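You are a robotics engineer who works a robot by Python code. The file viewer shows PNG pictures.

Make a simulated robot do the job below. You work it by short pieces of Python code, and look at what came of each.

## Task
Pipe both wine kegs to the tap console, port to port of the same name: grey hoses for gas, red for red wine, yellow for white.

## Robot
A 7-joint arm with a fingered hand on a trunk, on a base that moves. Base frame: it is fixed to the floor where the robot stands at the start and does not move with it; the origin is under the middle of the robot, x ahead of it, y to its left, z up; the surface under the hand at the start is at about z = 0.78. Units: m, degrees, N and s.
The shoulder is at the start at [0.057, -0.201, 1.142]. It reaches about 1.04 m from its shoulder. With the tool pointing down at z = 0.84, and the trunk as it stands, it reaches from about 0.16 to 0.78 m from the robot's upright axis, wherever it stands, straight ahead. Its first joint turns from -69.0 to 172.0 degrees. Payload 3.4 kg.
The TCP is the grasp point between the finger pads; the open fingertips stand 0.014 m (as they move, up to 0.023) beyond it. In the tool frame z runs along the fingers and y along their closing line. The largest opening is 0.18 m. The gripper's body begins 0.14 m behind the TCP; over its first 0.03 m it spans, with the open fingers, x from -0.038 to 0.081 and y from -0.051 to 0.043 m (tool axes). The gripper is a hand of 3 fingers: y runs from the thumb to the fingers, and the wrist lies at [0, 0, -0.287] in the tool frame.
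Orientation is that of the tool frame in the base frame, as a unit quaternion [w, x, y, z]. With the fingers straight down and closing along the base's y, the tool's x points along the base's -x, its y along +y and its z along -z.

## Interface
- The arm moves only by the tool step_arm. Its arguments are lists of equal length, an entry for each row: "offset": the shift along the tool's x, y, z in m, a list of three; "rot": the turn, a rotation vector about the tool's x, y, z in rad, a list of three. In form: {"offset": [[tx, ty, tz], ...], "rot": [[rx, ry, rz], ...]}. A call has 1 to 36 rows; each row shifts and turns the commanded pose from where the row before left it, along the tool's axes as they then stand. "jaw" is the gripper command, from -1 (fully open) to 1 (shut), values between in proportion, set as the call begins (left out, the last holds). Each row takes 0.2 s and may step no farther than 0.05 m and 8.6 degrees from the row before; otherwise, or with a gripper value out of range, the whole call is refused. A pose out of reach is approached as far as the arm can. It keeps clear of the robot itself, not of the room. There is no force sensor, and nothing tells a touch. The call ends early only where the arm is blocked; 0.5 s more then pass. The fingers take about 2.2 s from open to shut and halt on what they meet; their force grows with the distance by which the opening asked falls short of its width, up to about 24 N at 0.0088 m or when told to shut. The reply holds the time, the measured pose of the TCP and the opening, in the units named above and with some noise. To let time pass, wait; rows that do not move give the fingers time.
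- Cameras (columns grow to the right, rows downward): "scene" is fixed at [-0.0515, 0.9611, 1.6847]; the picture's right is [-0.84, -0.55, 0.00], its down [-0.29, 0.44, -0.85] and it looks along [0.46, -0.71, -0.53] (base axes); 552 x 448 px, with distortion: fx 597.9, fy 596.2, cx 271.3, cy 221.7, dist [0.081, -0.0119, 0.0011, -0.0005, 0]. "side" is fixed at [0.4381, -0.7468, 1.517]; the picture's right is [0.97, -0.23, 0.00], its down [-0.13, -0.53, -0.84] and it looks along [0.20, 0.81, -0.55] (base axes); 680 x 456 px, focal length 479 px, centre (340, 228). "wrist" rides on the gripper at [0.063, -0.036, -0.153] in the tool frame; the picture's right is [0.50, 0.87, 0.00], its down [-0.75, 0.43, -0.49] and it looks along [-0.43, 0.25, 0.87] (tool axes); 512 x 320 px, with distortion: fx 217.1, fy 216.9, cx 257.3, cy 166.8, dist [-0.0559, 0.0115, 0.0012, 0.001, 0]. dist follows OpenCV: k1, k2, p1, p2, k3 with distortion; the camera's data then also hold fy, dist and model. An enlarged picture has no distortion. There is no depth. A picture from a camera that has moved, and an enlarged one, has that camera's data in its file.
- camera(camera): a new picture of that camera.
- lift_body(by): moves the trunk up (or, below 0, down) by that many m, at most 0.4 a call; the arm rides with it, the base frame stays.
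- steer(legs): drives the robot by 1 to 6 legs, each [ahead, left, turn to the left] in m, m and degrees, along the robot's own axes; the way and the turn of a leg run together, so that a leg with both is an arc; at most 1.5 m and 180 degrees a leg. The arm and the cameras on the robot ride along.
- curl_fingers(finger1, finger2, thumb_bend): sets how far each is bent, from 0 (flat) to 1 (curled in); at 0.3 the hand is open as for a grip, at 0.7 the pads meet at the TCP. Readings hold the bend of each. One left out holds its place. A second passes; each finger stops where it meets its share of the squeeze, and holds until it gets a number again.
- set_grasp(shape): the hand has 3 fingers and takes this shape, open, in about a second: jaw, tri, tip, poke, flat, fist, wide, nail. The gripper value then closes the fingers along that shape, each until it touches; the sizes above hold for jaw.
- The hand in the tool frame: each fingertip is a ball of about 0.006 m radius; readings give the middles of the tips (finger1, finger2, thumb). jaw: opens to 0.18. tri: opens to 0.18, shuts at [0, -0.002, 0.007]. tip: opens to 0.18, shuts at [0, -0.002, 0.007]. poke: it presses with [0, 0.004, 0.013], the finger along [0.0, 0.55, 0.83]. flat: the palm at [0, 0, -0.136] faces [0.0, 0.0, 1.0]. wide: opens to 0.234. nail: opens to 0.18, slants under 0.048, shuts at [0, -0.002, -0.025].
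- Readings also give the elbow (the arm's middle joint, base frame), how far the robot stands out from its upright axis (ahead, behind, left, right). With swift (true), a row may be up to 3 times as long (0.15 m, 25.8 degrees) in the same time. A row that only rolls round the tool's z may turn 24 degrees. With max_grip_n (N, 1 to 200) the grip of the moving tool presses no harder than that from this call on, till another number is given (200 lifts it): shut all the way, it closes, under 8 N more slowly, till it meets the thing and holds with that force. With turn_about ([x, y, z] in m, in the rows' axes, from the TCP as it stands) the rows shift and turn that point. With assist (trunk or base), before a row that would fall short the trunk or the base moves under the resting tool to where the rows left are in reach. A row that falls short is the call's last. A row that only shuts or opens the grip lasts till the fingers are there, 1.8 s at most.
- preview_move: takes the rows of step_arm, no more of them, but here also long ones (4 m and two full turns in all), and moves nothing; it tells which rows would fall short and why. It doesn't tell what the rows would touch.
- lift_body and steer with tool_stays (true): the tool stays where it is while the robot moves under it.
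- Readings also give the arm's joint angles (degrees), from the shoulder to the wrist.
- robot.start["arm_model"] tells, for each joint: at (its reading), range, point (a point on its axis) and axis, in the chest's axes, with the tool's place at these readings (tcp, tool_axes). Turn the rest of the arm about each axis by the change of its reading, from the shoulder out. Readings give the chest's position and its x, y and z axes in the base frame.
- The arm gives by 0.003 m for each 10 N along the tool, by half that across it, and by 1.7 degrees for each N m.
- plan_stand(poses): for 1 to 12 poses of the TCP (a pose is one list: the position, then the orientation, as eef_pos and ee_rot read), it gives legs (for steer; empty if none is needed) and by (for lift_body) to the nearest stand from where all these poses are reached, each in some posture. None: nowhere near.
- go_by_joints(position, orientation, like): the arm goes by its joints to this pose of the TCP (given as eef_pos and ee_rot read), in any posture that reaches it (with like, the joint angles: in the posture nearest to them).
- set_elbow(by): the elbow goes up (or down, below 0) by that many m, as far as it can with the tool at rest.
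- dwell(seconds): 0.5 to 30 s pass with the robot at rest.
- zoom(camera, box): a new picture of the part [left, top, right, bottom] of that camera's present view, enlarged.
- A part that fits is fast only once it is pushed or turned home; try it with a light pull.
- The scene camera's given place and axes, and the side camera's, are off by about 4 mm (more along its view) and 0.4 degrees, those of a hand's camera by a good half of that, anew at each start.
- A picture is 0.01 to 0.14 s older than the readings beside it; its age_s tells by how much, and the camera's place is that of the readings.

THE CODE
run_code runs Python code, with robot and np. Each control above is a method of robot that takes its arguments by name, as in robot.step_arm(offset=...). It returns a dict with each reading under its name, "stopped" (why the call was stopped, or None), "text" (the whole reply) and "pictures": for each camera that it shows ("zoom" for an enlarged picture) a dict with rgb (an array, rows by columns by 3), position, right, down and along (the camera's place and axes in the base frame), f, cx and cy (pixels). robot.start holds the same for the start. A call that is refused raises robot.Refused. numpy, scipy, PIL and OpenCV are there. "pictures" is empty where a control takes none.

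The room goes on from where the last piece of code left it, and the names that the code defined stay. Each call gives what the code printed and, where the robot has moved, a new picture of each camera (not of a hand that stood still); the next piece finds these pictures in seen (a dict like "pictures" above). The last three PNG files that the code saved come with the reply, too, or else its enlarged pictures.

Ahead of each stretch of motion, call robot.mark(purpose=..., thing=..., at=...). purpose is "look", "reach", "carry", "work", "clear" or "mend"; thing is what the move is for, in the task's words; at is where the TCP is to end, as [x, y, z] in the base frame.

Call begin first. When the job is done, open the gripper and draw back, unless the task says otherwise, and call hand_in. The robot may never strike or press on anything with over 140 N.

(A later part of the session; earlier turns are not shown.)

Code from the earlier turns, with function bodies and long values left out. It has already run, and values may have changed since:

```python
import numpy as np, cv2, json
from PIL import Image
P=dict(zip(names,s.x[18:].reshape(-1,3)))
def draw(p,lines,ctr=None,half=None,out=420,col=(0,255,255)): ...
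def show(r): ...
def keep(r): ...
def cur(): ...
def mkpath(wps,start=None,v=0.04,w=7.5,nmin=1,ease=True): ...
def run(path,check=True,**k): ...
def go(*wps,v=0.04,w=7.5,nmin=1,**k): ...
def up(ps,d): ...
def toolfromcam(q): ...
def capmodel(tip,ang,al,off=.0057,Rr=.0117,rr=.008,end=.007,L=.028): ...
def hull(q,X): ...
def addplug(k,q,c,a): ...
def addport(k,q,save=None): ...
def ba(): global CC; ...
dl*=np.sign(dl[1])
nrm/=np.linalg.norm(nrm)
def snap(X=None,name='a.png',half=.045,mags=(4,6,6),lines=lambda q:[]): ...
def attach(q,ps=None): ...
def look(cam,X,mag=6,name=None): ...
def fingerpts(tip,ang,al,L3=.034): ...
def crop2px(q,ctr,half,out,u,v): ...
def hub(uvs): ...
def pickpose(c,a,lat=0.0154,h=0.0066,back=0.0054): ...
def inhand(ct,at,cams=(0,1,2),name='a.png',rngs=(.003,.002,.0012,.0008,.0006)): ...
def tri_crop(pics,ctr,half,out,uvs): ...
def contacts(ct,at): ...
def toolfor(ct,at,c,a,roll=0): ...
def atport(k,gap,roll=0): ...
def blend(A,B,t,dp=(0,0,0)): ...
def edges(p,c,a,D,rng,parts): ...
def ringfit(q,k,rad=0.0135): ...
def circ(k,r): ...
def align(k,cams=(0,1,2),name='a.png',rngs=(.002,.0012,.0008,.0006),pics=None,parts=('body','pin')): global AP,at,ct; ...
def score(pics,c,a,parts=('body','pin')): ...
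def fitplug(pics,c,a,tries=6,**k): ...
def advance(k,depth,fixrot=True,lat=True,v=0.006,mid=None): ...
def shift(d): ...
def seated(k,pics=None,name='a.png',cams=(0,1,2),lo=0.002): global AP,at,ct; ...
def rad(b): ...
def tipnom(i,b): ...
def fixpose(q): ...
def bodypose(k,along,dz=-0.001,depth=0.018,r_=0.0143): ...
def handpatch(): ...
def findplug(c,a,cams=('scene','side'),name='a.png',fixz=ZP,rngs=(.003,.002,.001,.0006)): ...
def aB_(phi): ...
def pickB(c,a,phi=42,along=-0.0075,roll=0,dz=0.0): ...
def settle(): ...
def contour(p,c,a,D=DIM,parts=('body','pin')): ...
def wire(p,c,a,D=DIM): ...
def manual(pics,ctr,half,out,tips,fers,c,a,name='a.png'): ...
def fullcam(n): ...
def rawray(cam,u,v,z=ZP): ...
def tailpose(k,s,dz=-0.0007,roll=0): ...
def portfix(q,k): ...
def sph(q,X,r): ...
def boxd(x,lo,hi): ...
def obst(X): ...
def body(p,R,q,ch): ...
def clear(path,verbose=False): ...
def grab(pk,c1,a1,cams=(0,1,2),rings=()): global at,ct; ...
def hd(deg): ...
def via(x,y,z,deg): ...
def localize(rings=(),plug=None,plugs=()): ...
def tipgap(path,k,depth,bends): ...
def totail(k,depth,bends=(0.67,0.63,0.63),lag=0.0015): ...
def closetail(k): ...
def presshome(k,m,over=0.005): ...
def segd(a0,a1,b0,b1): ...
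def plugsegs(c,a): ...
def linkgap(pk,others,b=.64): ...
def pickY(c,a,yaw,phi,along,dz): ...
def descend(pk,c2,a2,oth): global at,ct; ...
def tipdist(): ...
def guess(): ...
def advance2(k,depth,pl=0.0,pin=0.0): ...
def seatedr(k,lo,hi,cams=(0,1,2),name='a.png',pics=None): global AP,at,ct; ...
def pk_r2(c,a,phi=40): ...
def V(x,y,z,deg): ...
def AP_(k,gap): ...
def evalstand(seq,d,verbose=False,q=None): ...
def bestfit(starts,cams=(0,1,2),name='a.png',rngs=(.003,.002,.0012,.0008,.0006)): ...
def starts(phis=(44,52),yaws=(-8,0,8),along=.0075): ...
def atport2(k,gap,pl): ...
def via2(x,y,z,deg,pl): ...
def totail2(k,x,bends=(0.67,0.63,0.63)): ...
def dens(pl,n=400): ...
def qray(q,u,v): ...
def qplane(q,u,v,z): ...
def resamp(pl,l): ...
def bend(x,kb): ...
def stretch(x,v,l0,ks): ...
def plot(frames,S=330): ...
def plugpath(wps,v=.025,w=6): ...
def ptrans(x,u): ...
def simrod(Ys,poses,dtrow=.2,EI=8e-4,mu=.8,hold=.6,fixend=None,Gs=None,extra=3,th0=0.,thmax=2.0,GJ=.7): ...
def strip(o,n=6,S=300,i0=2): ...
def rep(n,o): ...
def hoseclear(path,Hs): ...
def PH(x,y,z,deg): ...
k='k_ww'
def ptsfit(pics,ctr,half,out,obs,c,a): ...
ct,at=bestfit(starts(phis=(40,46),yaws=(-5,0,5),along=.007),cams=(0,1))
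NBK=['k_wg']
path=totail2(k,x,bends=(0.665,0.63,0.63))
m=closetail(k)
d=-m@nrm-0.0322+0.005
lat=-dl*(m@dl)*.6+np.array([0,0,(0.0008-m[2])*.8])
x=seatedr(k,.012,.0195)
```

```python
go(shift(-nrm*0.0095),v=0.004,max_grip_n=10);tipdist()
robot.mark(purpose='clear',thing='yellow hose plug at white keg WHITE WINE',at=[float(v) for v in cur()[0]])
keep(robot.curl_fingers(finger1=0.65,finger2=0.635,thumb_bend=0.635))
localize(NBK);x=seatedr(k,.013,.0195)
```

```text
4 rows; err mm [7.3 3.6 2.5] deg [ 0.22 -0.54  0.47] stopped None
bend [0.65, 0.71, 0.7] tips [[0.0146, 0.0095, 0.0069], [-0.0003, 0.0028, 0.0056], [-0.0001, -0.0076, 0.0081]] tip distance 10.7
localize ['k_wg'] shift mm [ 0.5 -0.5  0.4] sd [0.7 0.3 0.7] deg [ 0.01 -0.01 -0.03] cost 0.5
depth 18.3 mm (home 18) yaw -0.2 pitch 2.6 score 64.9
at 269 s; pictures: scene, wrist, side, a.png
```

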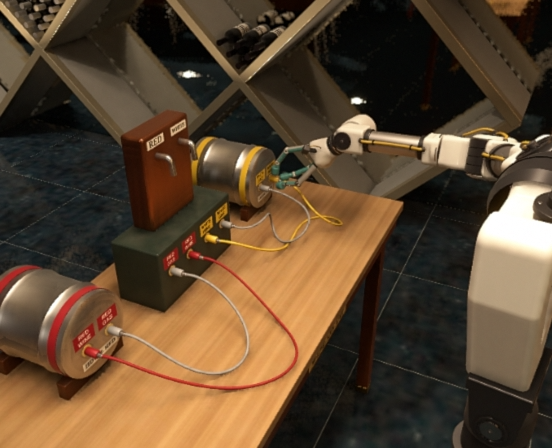

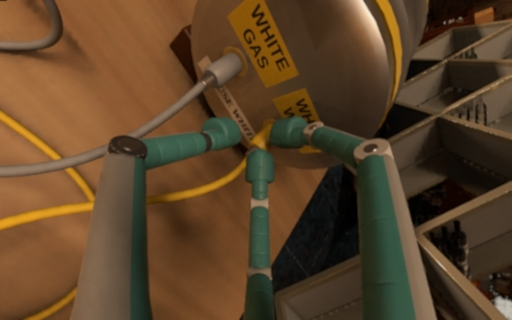

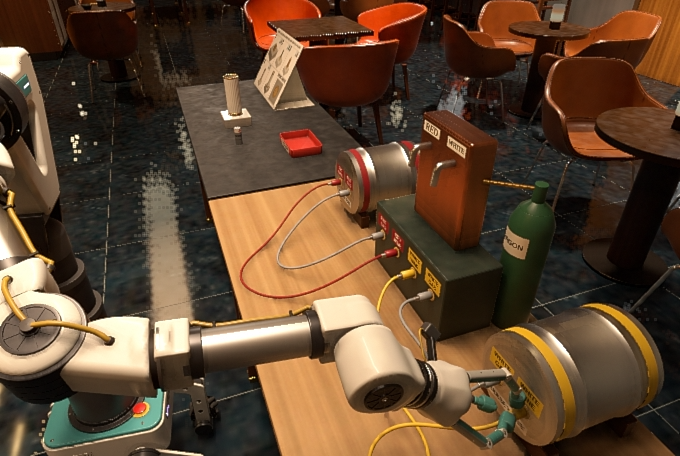

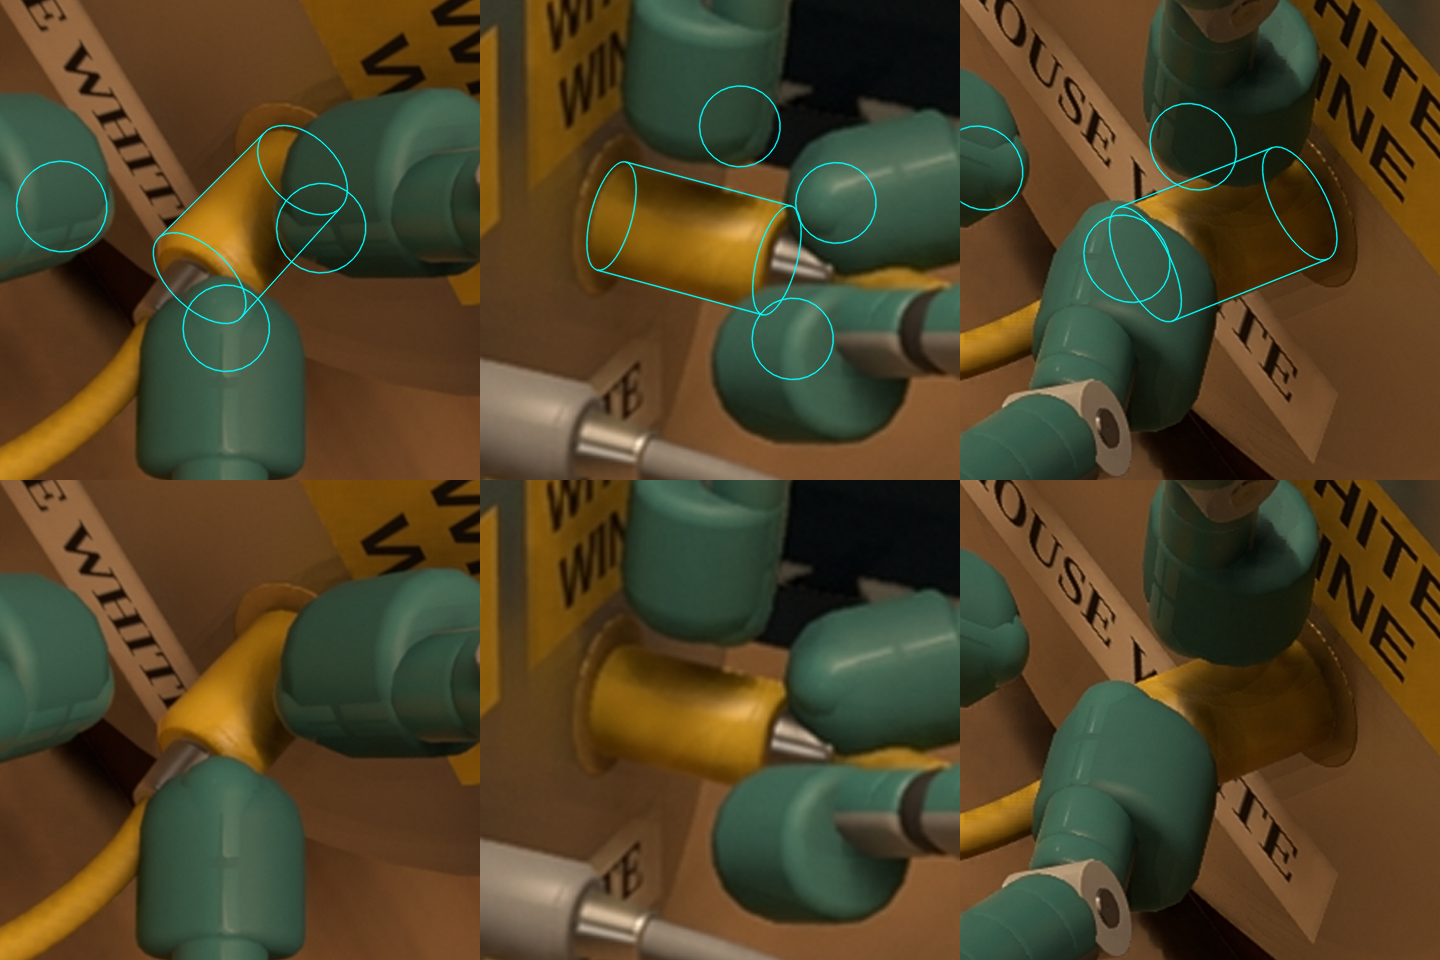

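```python
p,R=cur();w1=(p-nrm*0.008+[0,0,.022],R);w2=(p-nrm*0.07+[0,0,.07],R);w3=(p-nrm*0.20+dl*.03+[0,0,.15],R)
robot.mark(purpose='clear',thing='hand clear of the hoses, kegs and console',at=[float(v) for v in w3[0]])
path=mkpath([w1,w2,w3],v=.028);clear(path)
n1=next(i for i,(p_,R_) in enumerate(path) if -(p_-p)@nrm>.05)+1
run(path[:n1]);r=run(path[n1:]+[path[-1]]*4,jaw=-1,max_grip_n=200);show(r)
rows=[];ims=[]
for kk in('k_rw','k_rg','c_rg','c_rw','c_ww','c_wg','k_wg','k_ww'):
    mid=P[kk]-nrm*.018;pp=[portfix(look(n,mid,6),kk) for n in('scene','side')]
    print(kk,end=' ');x=seatedr(kk,.012,.0195,cams=(0,1),pics=pp,name='z.png')
    ims.append(np.vstack([draw(q,[],P[kk]-nrm*.012+[0,0,.012],.04,230) for q in pp]))
Image.fromarray(np.hstack(ims)).save('a.png')
```

```text
min clearance (0.025, 'J2_0', 'keg-1') at row 0 of 11 last (0.238, 'J2_0', 'keg-1') lowest arm part 0.178 q end [ 33. 106. -50. 115.  83. -19.  76.]
4 rows; err mm [-2.7  0.2 -3.2] deg [-0.12  0.21 -0.17] stopped None
11 rows; err mm [ 1.7 -1.5 -0.7] deg [-0.07  0.26 -0.02] stopped None
{'stopped': None, 'time_s': 273.5, 'eef_pos': [0.5821, -0.3617, 1.0375], 'grip_width': 0.1792, 'bend': [0.3, 0.3, 0.27], 'fingertips': [[0.0843, 0.048, 0.0068], [-0.0836, 0.0477, 0.007], [0.0001, -0.097, 0.0079]], 'joint angles': [34.4, 106.1, -50.1, 114.6, 83.2, -20.2, 75.3], 'elbow': [0.0115, -0.3609, 1.3322], 'robot x, y, heading': [0.0076, 0.2167, -0.2]}
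k_rw depth 18.8 mm (home 18) yaw 0.5 pitch -0.2 score 82.0
k_rg depth 18.4 mm (home 18) yaw 1.7 pitch -0.3 score 80.3
c_rg depth 18.4 mm (home 18) yaw 0.6 pitch 0.9 score 75.7
c_rw depth 18.1 mm (home 18) yaw -0.9 pitch 1.4 score 81.1
c_ww depth 18.5 mm (home 18) yaw 0.3 pitch 0.5 score 82.2
c_wg depth 18.1 mm (home 18) yaw 1.3 pitch -0.4 score 69.1
k_wg depth 18.5 mm (home 18) yaw 1.0 pitch 1.1 score 76.0
k_ww depth 18.5 mm (home 18) yaw 0.1 pitch 1.6 score 78.0
at 273 s; pictures: scene, wrist, side, z.png, a.png
```

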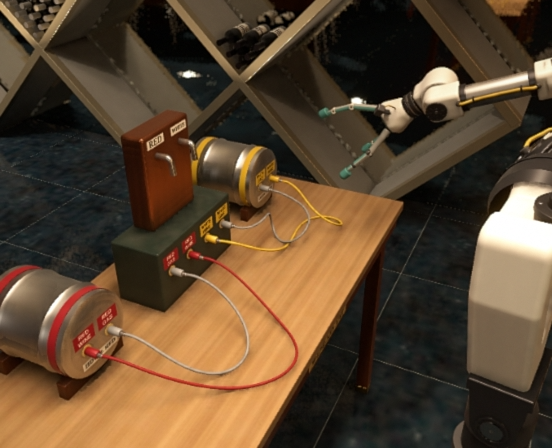

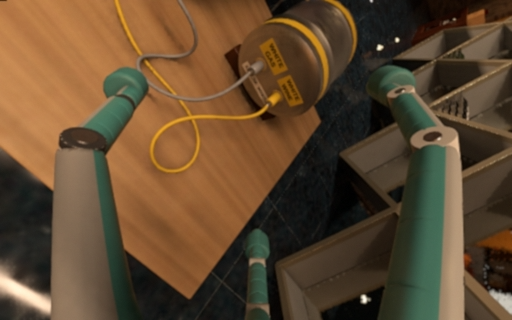

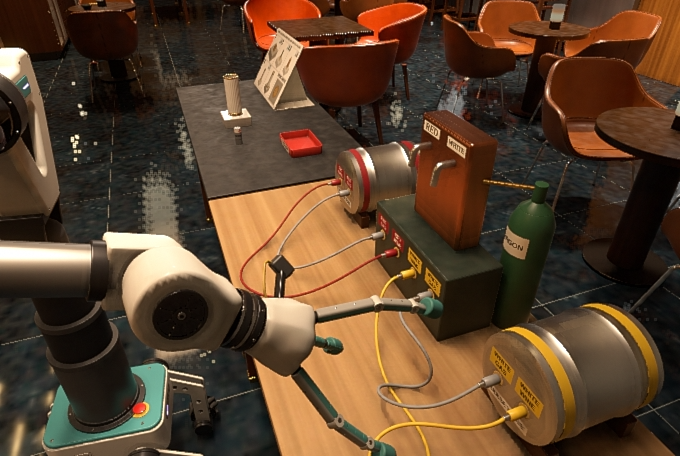

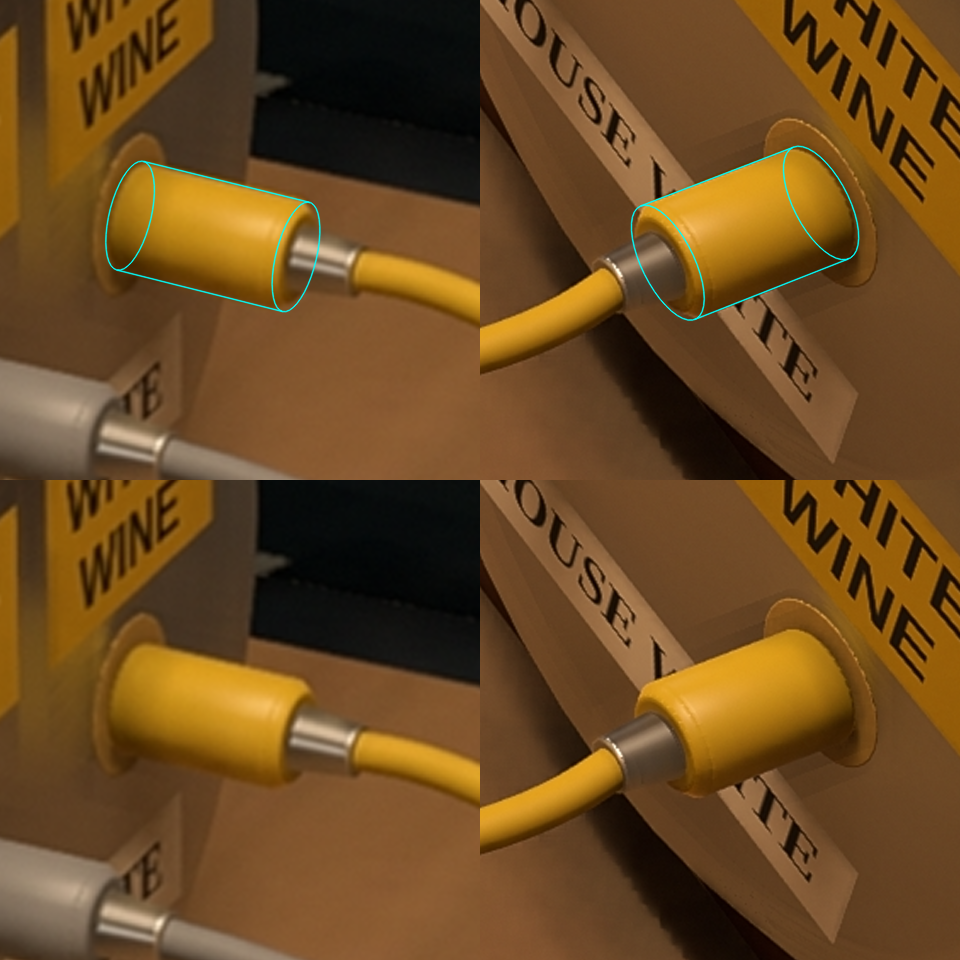

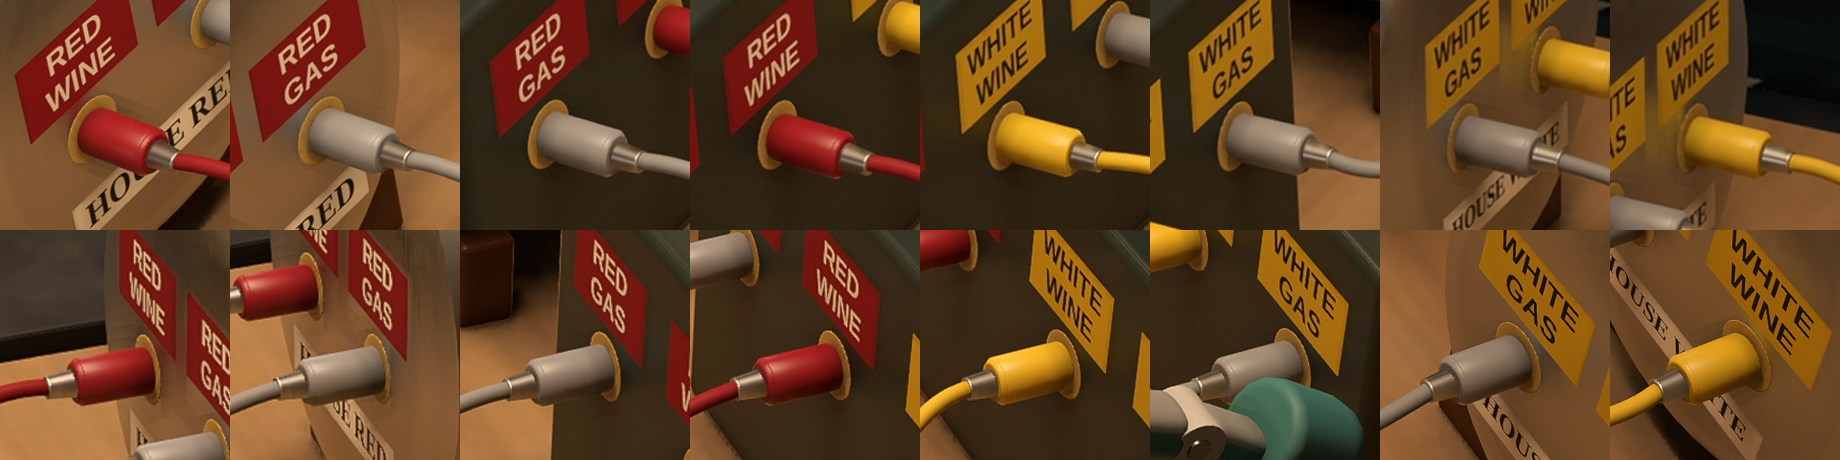

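```python
rows=[]
for cam in('scene','side'):
    a0=robot.start['pictures'][cam]['rgb'];a1=robot.camera(camera=cam)['pictures'][cam]['rgb']
    df=np.clip(np.abs(a0.astype(int)-a1.astype(int)).max(2)*3,0,255).astype(np.uint8)
    im=np.hstack([a0,a1,np.dstack([df]*3)]);rows.append(np.array(Image.fromarray(im).resize((1800,int(1800*im.shape[0]/im.shape[1])))))
Image.fromarray(np.vstack(rows)).save('a.png')
```

```text
at 273 s; pictures: a.png
```

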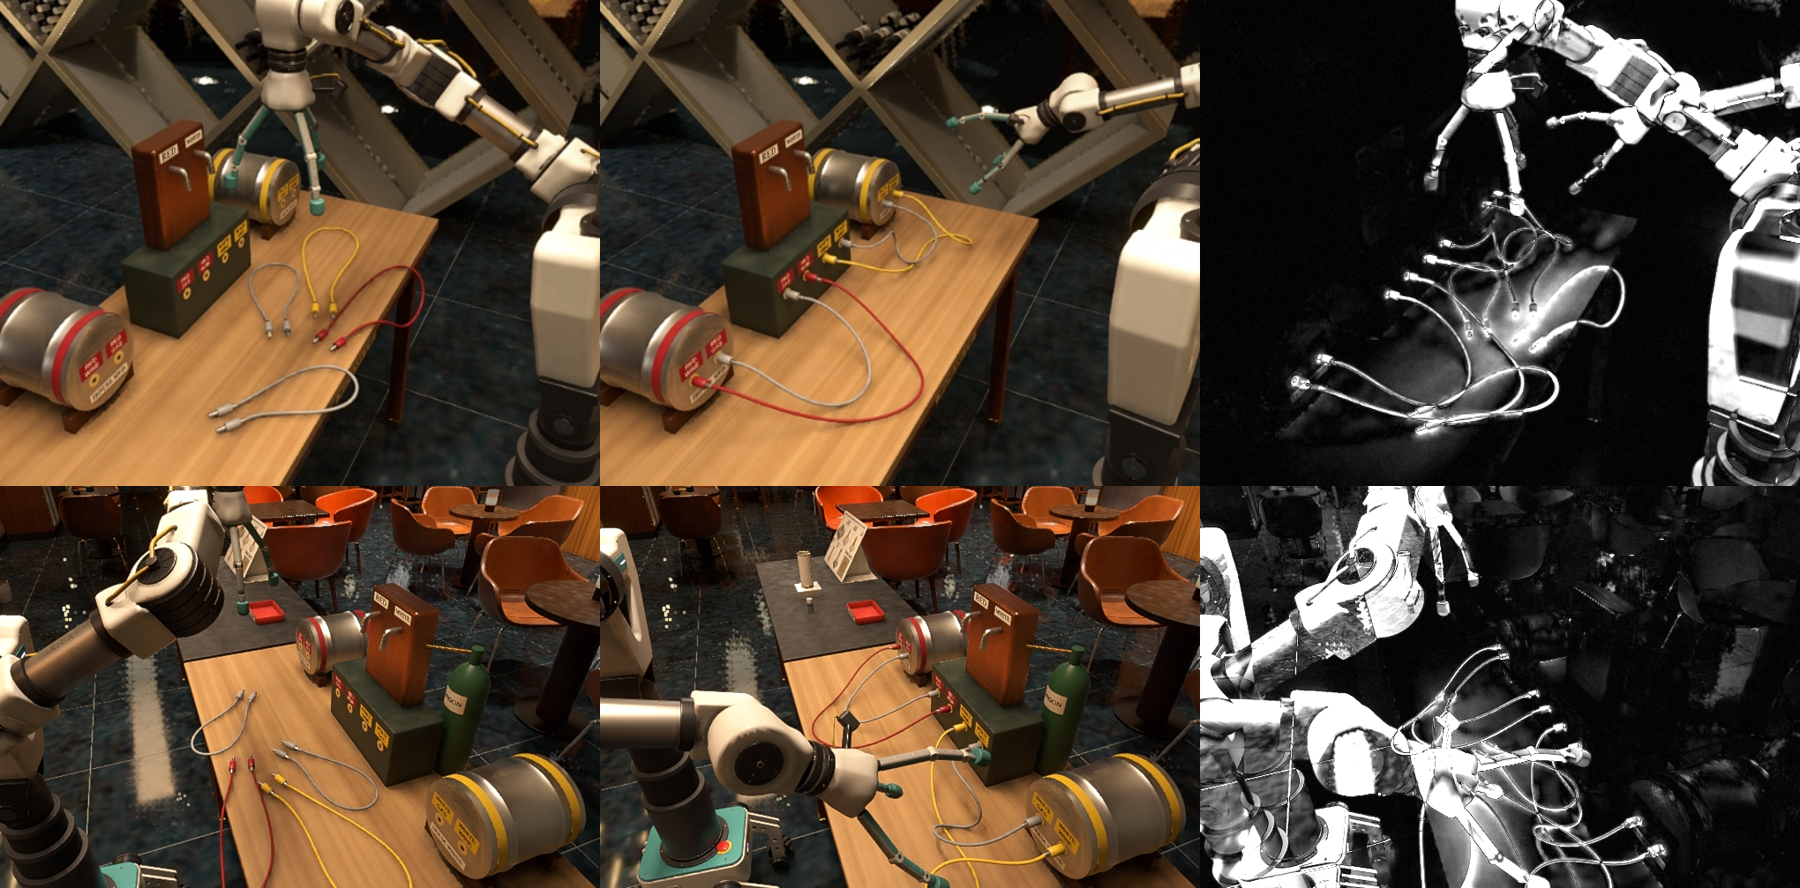

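Request:
hand_in()

```text
Handed in.
```

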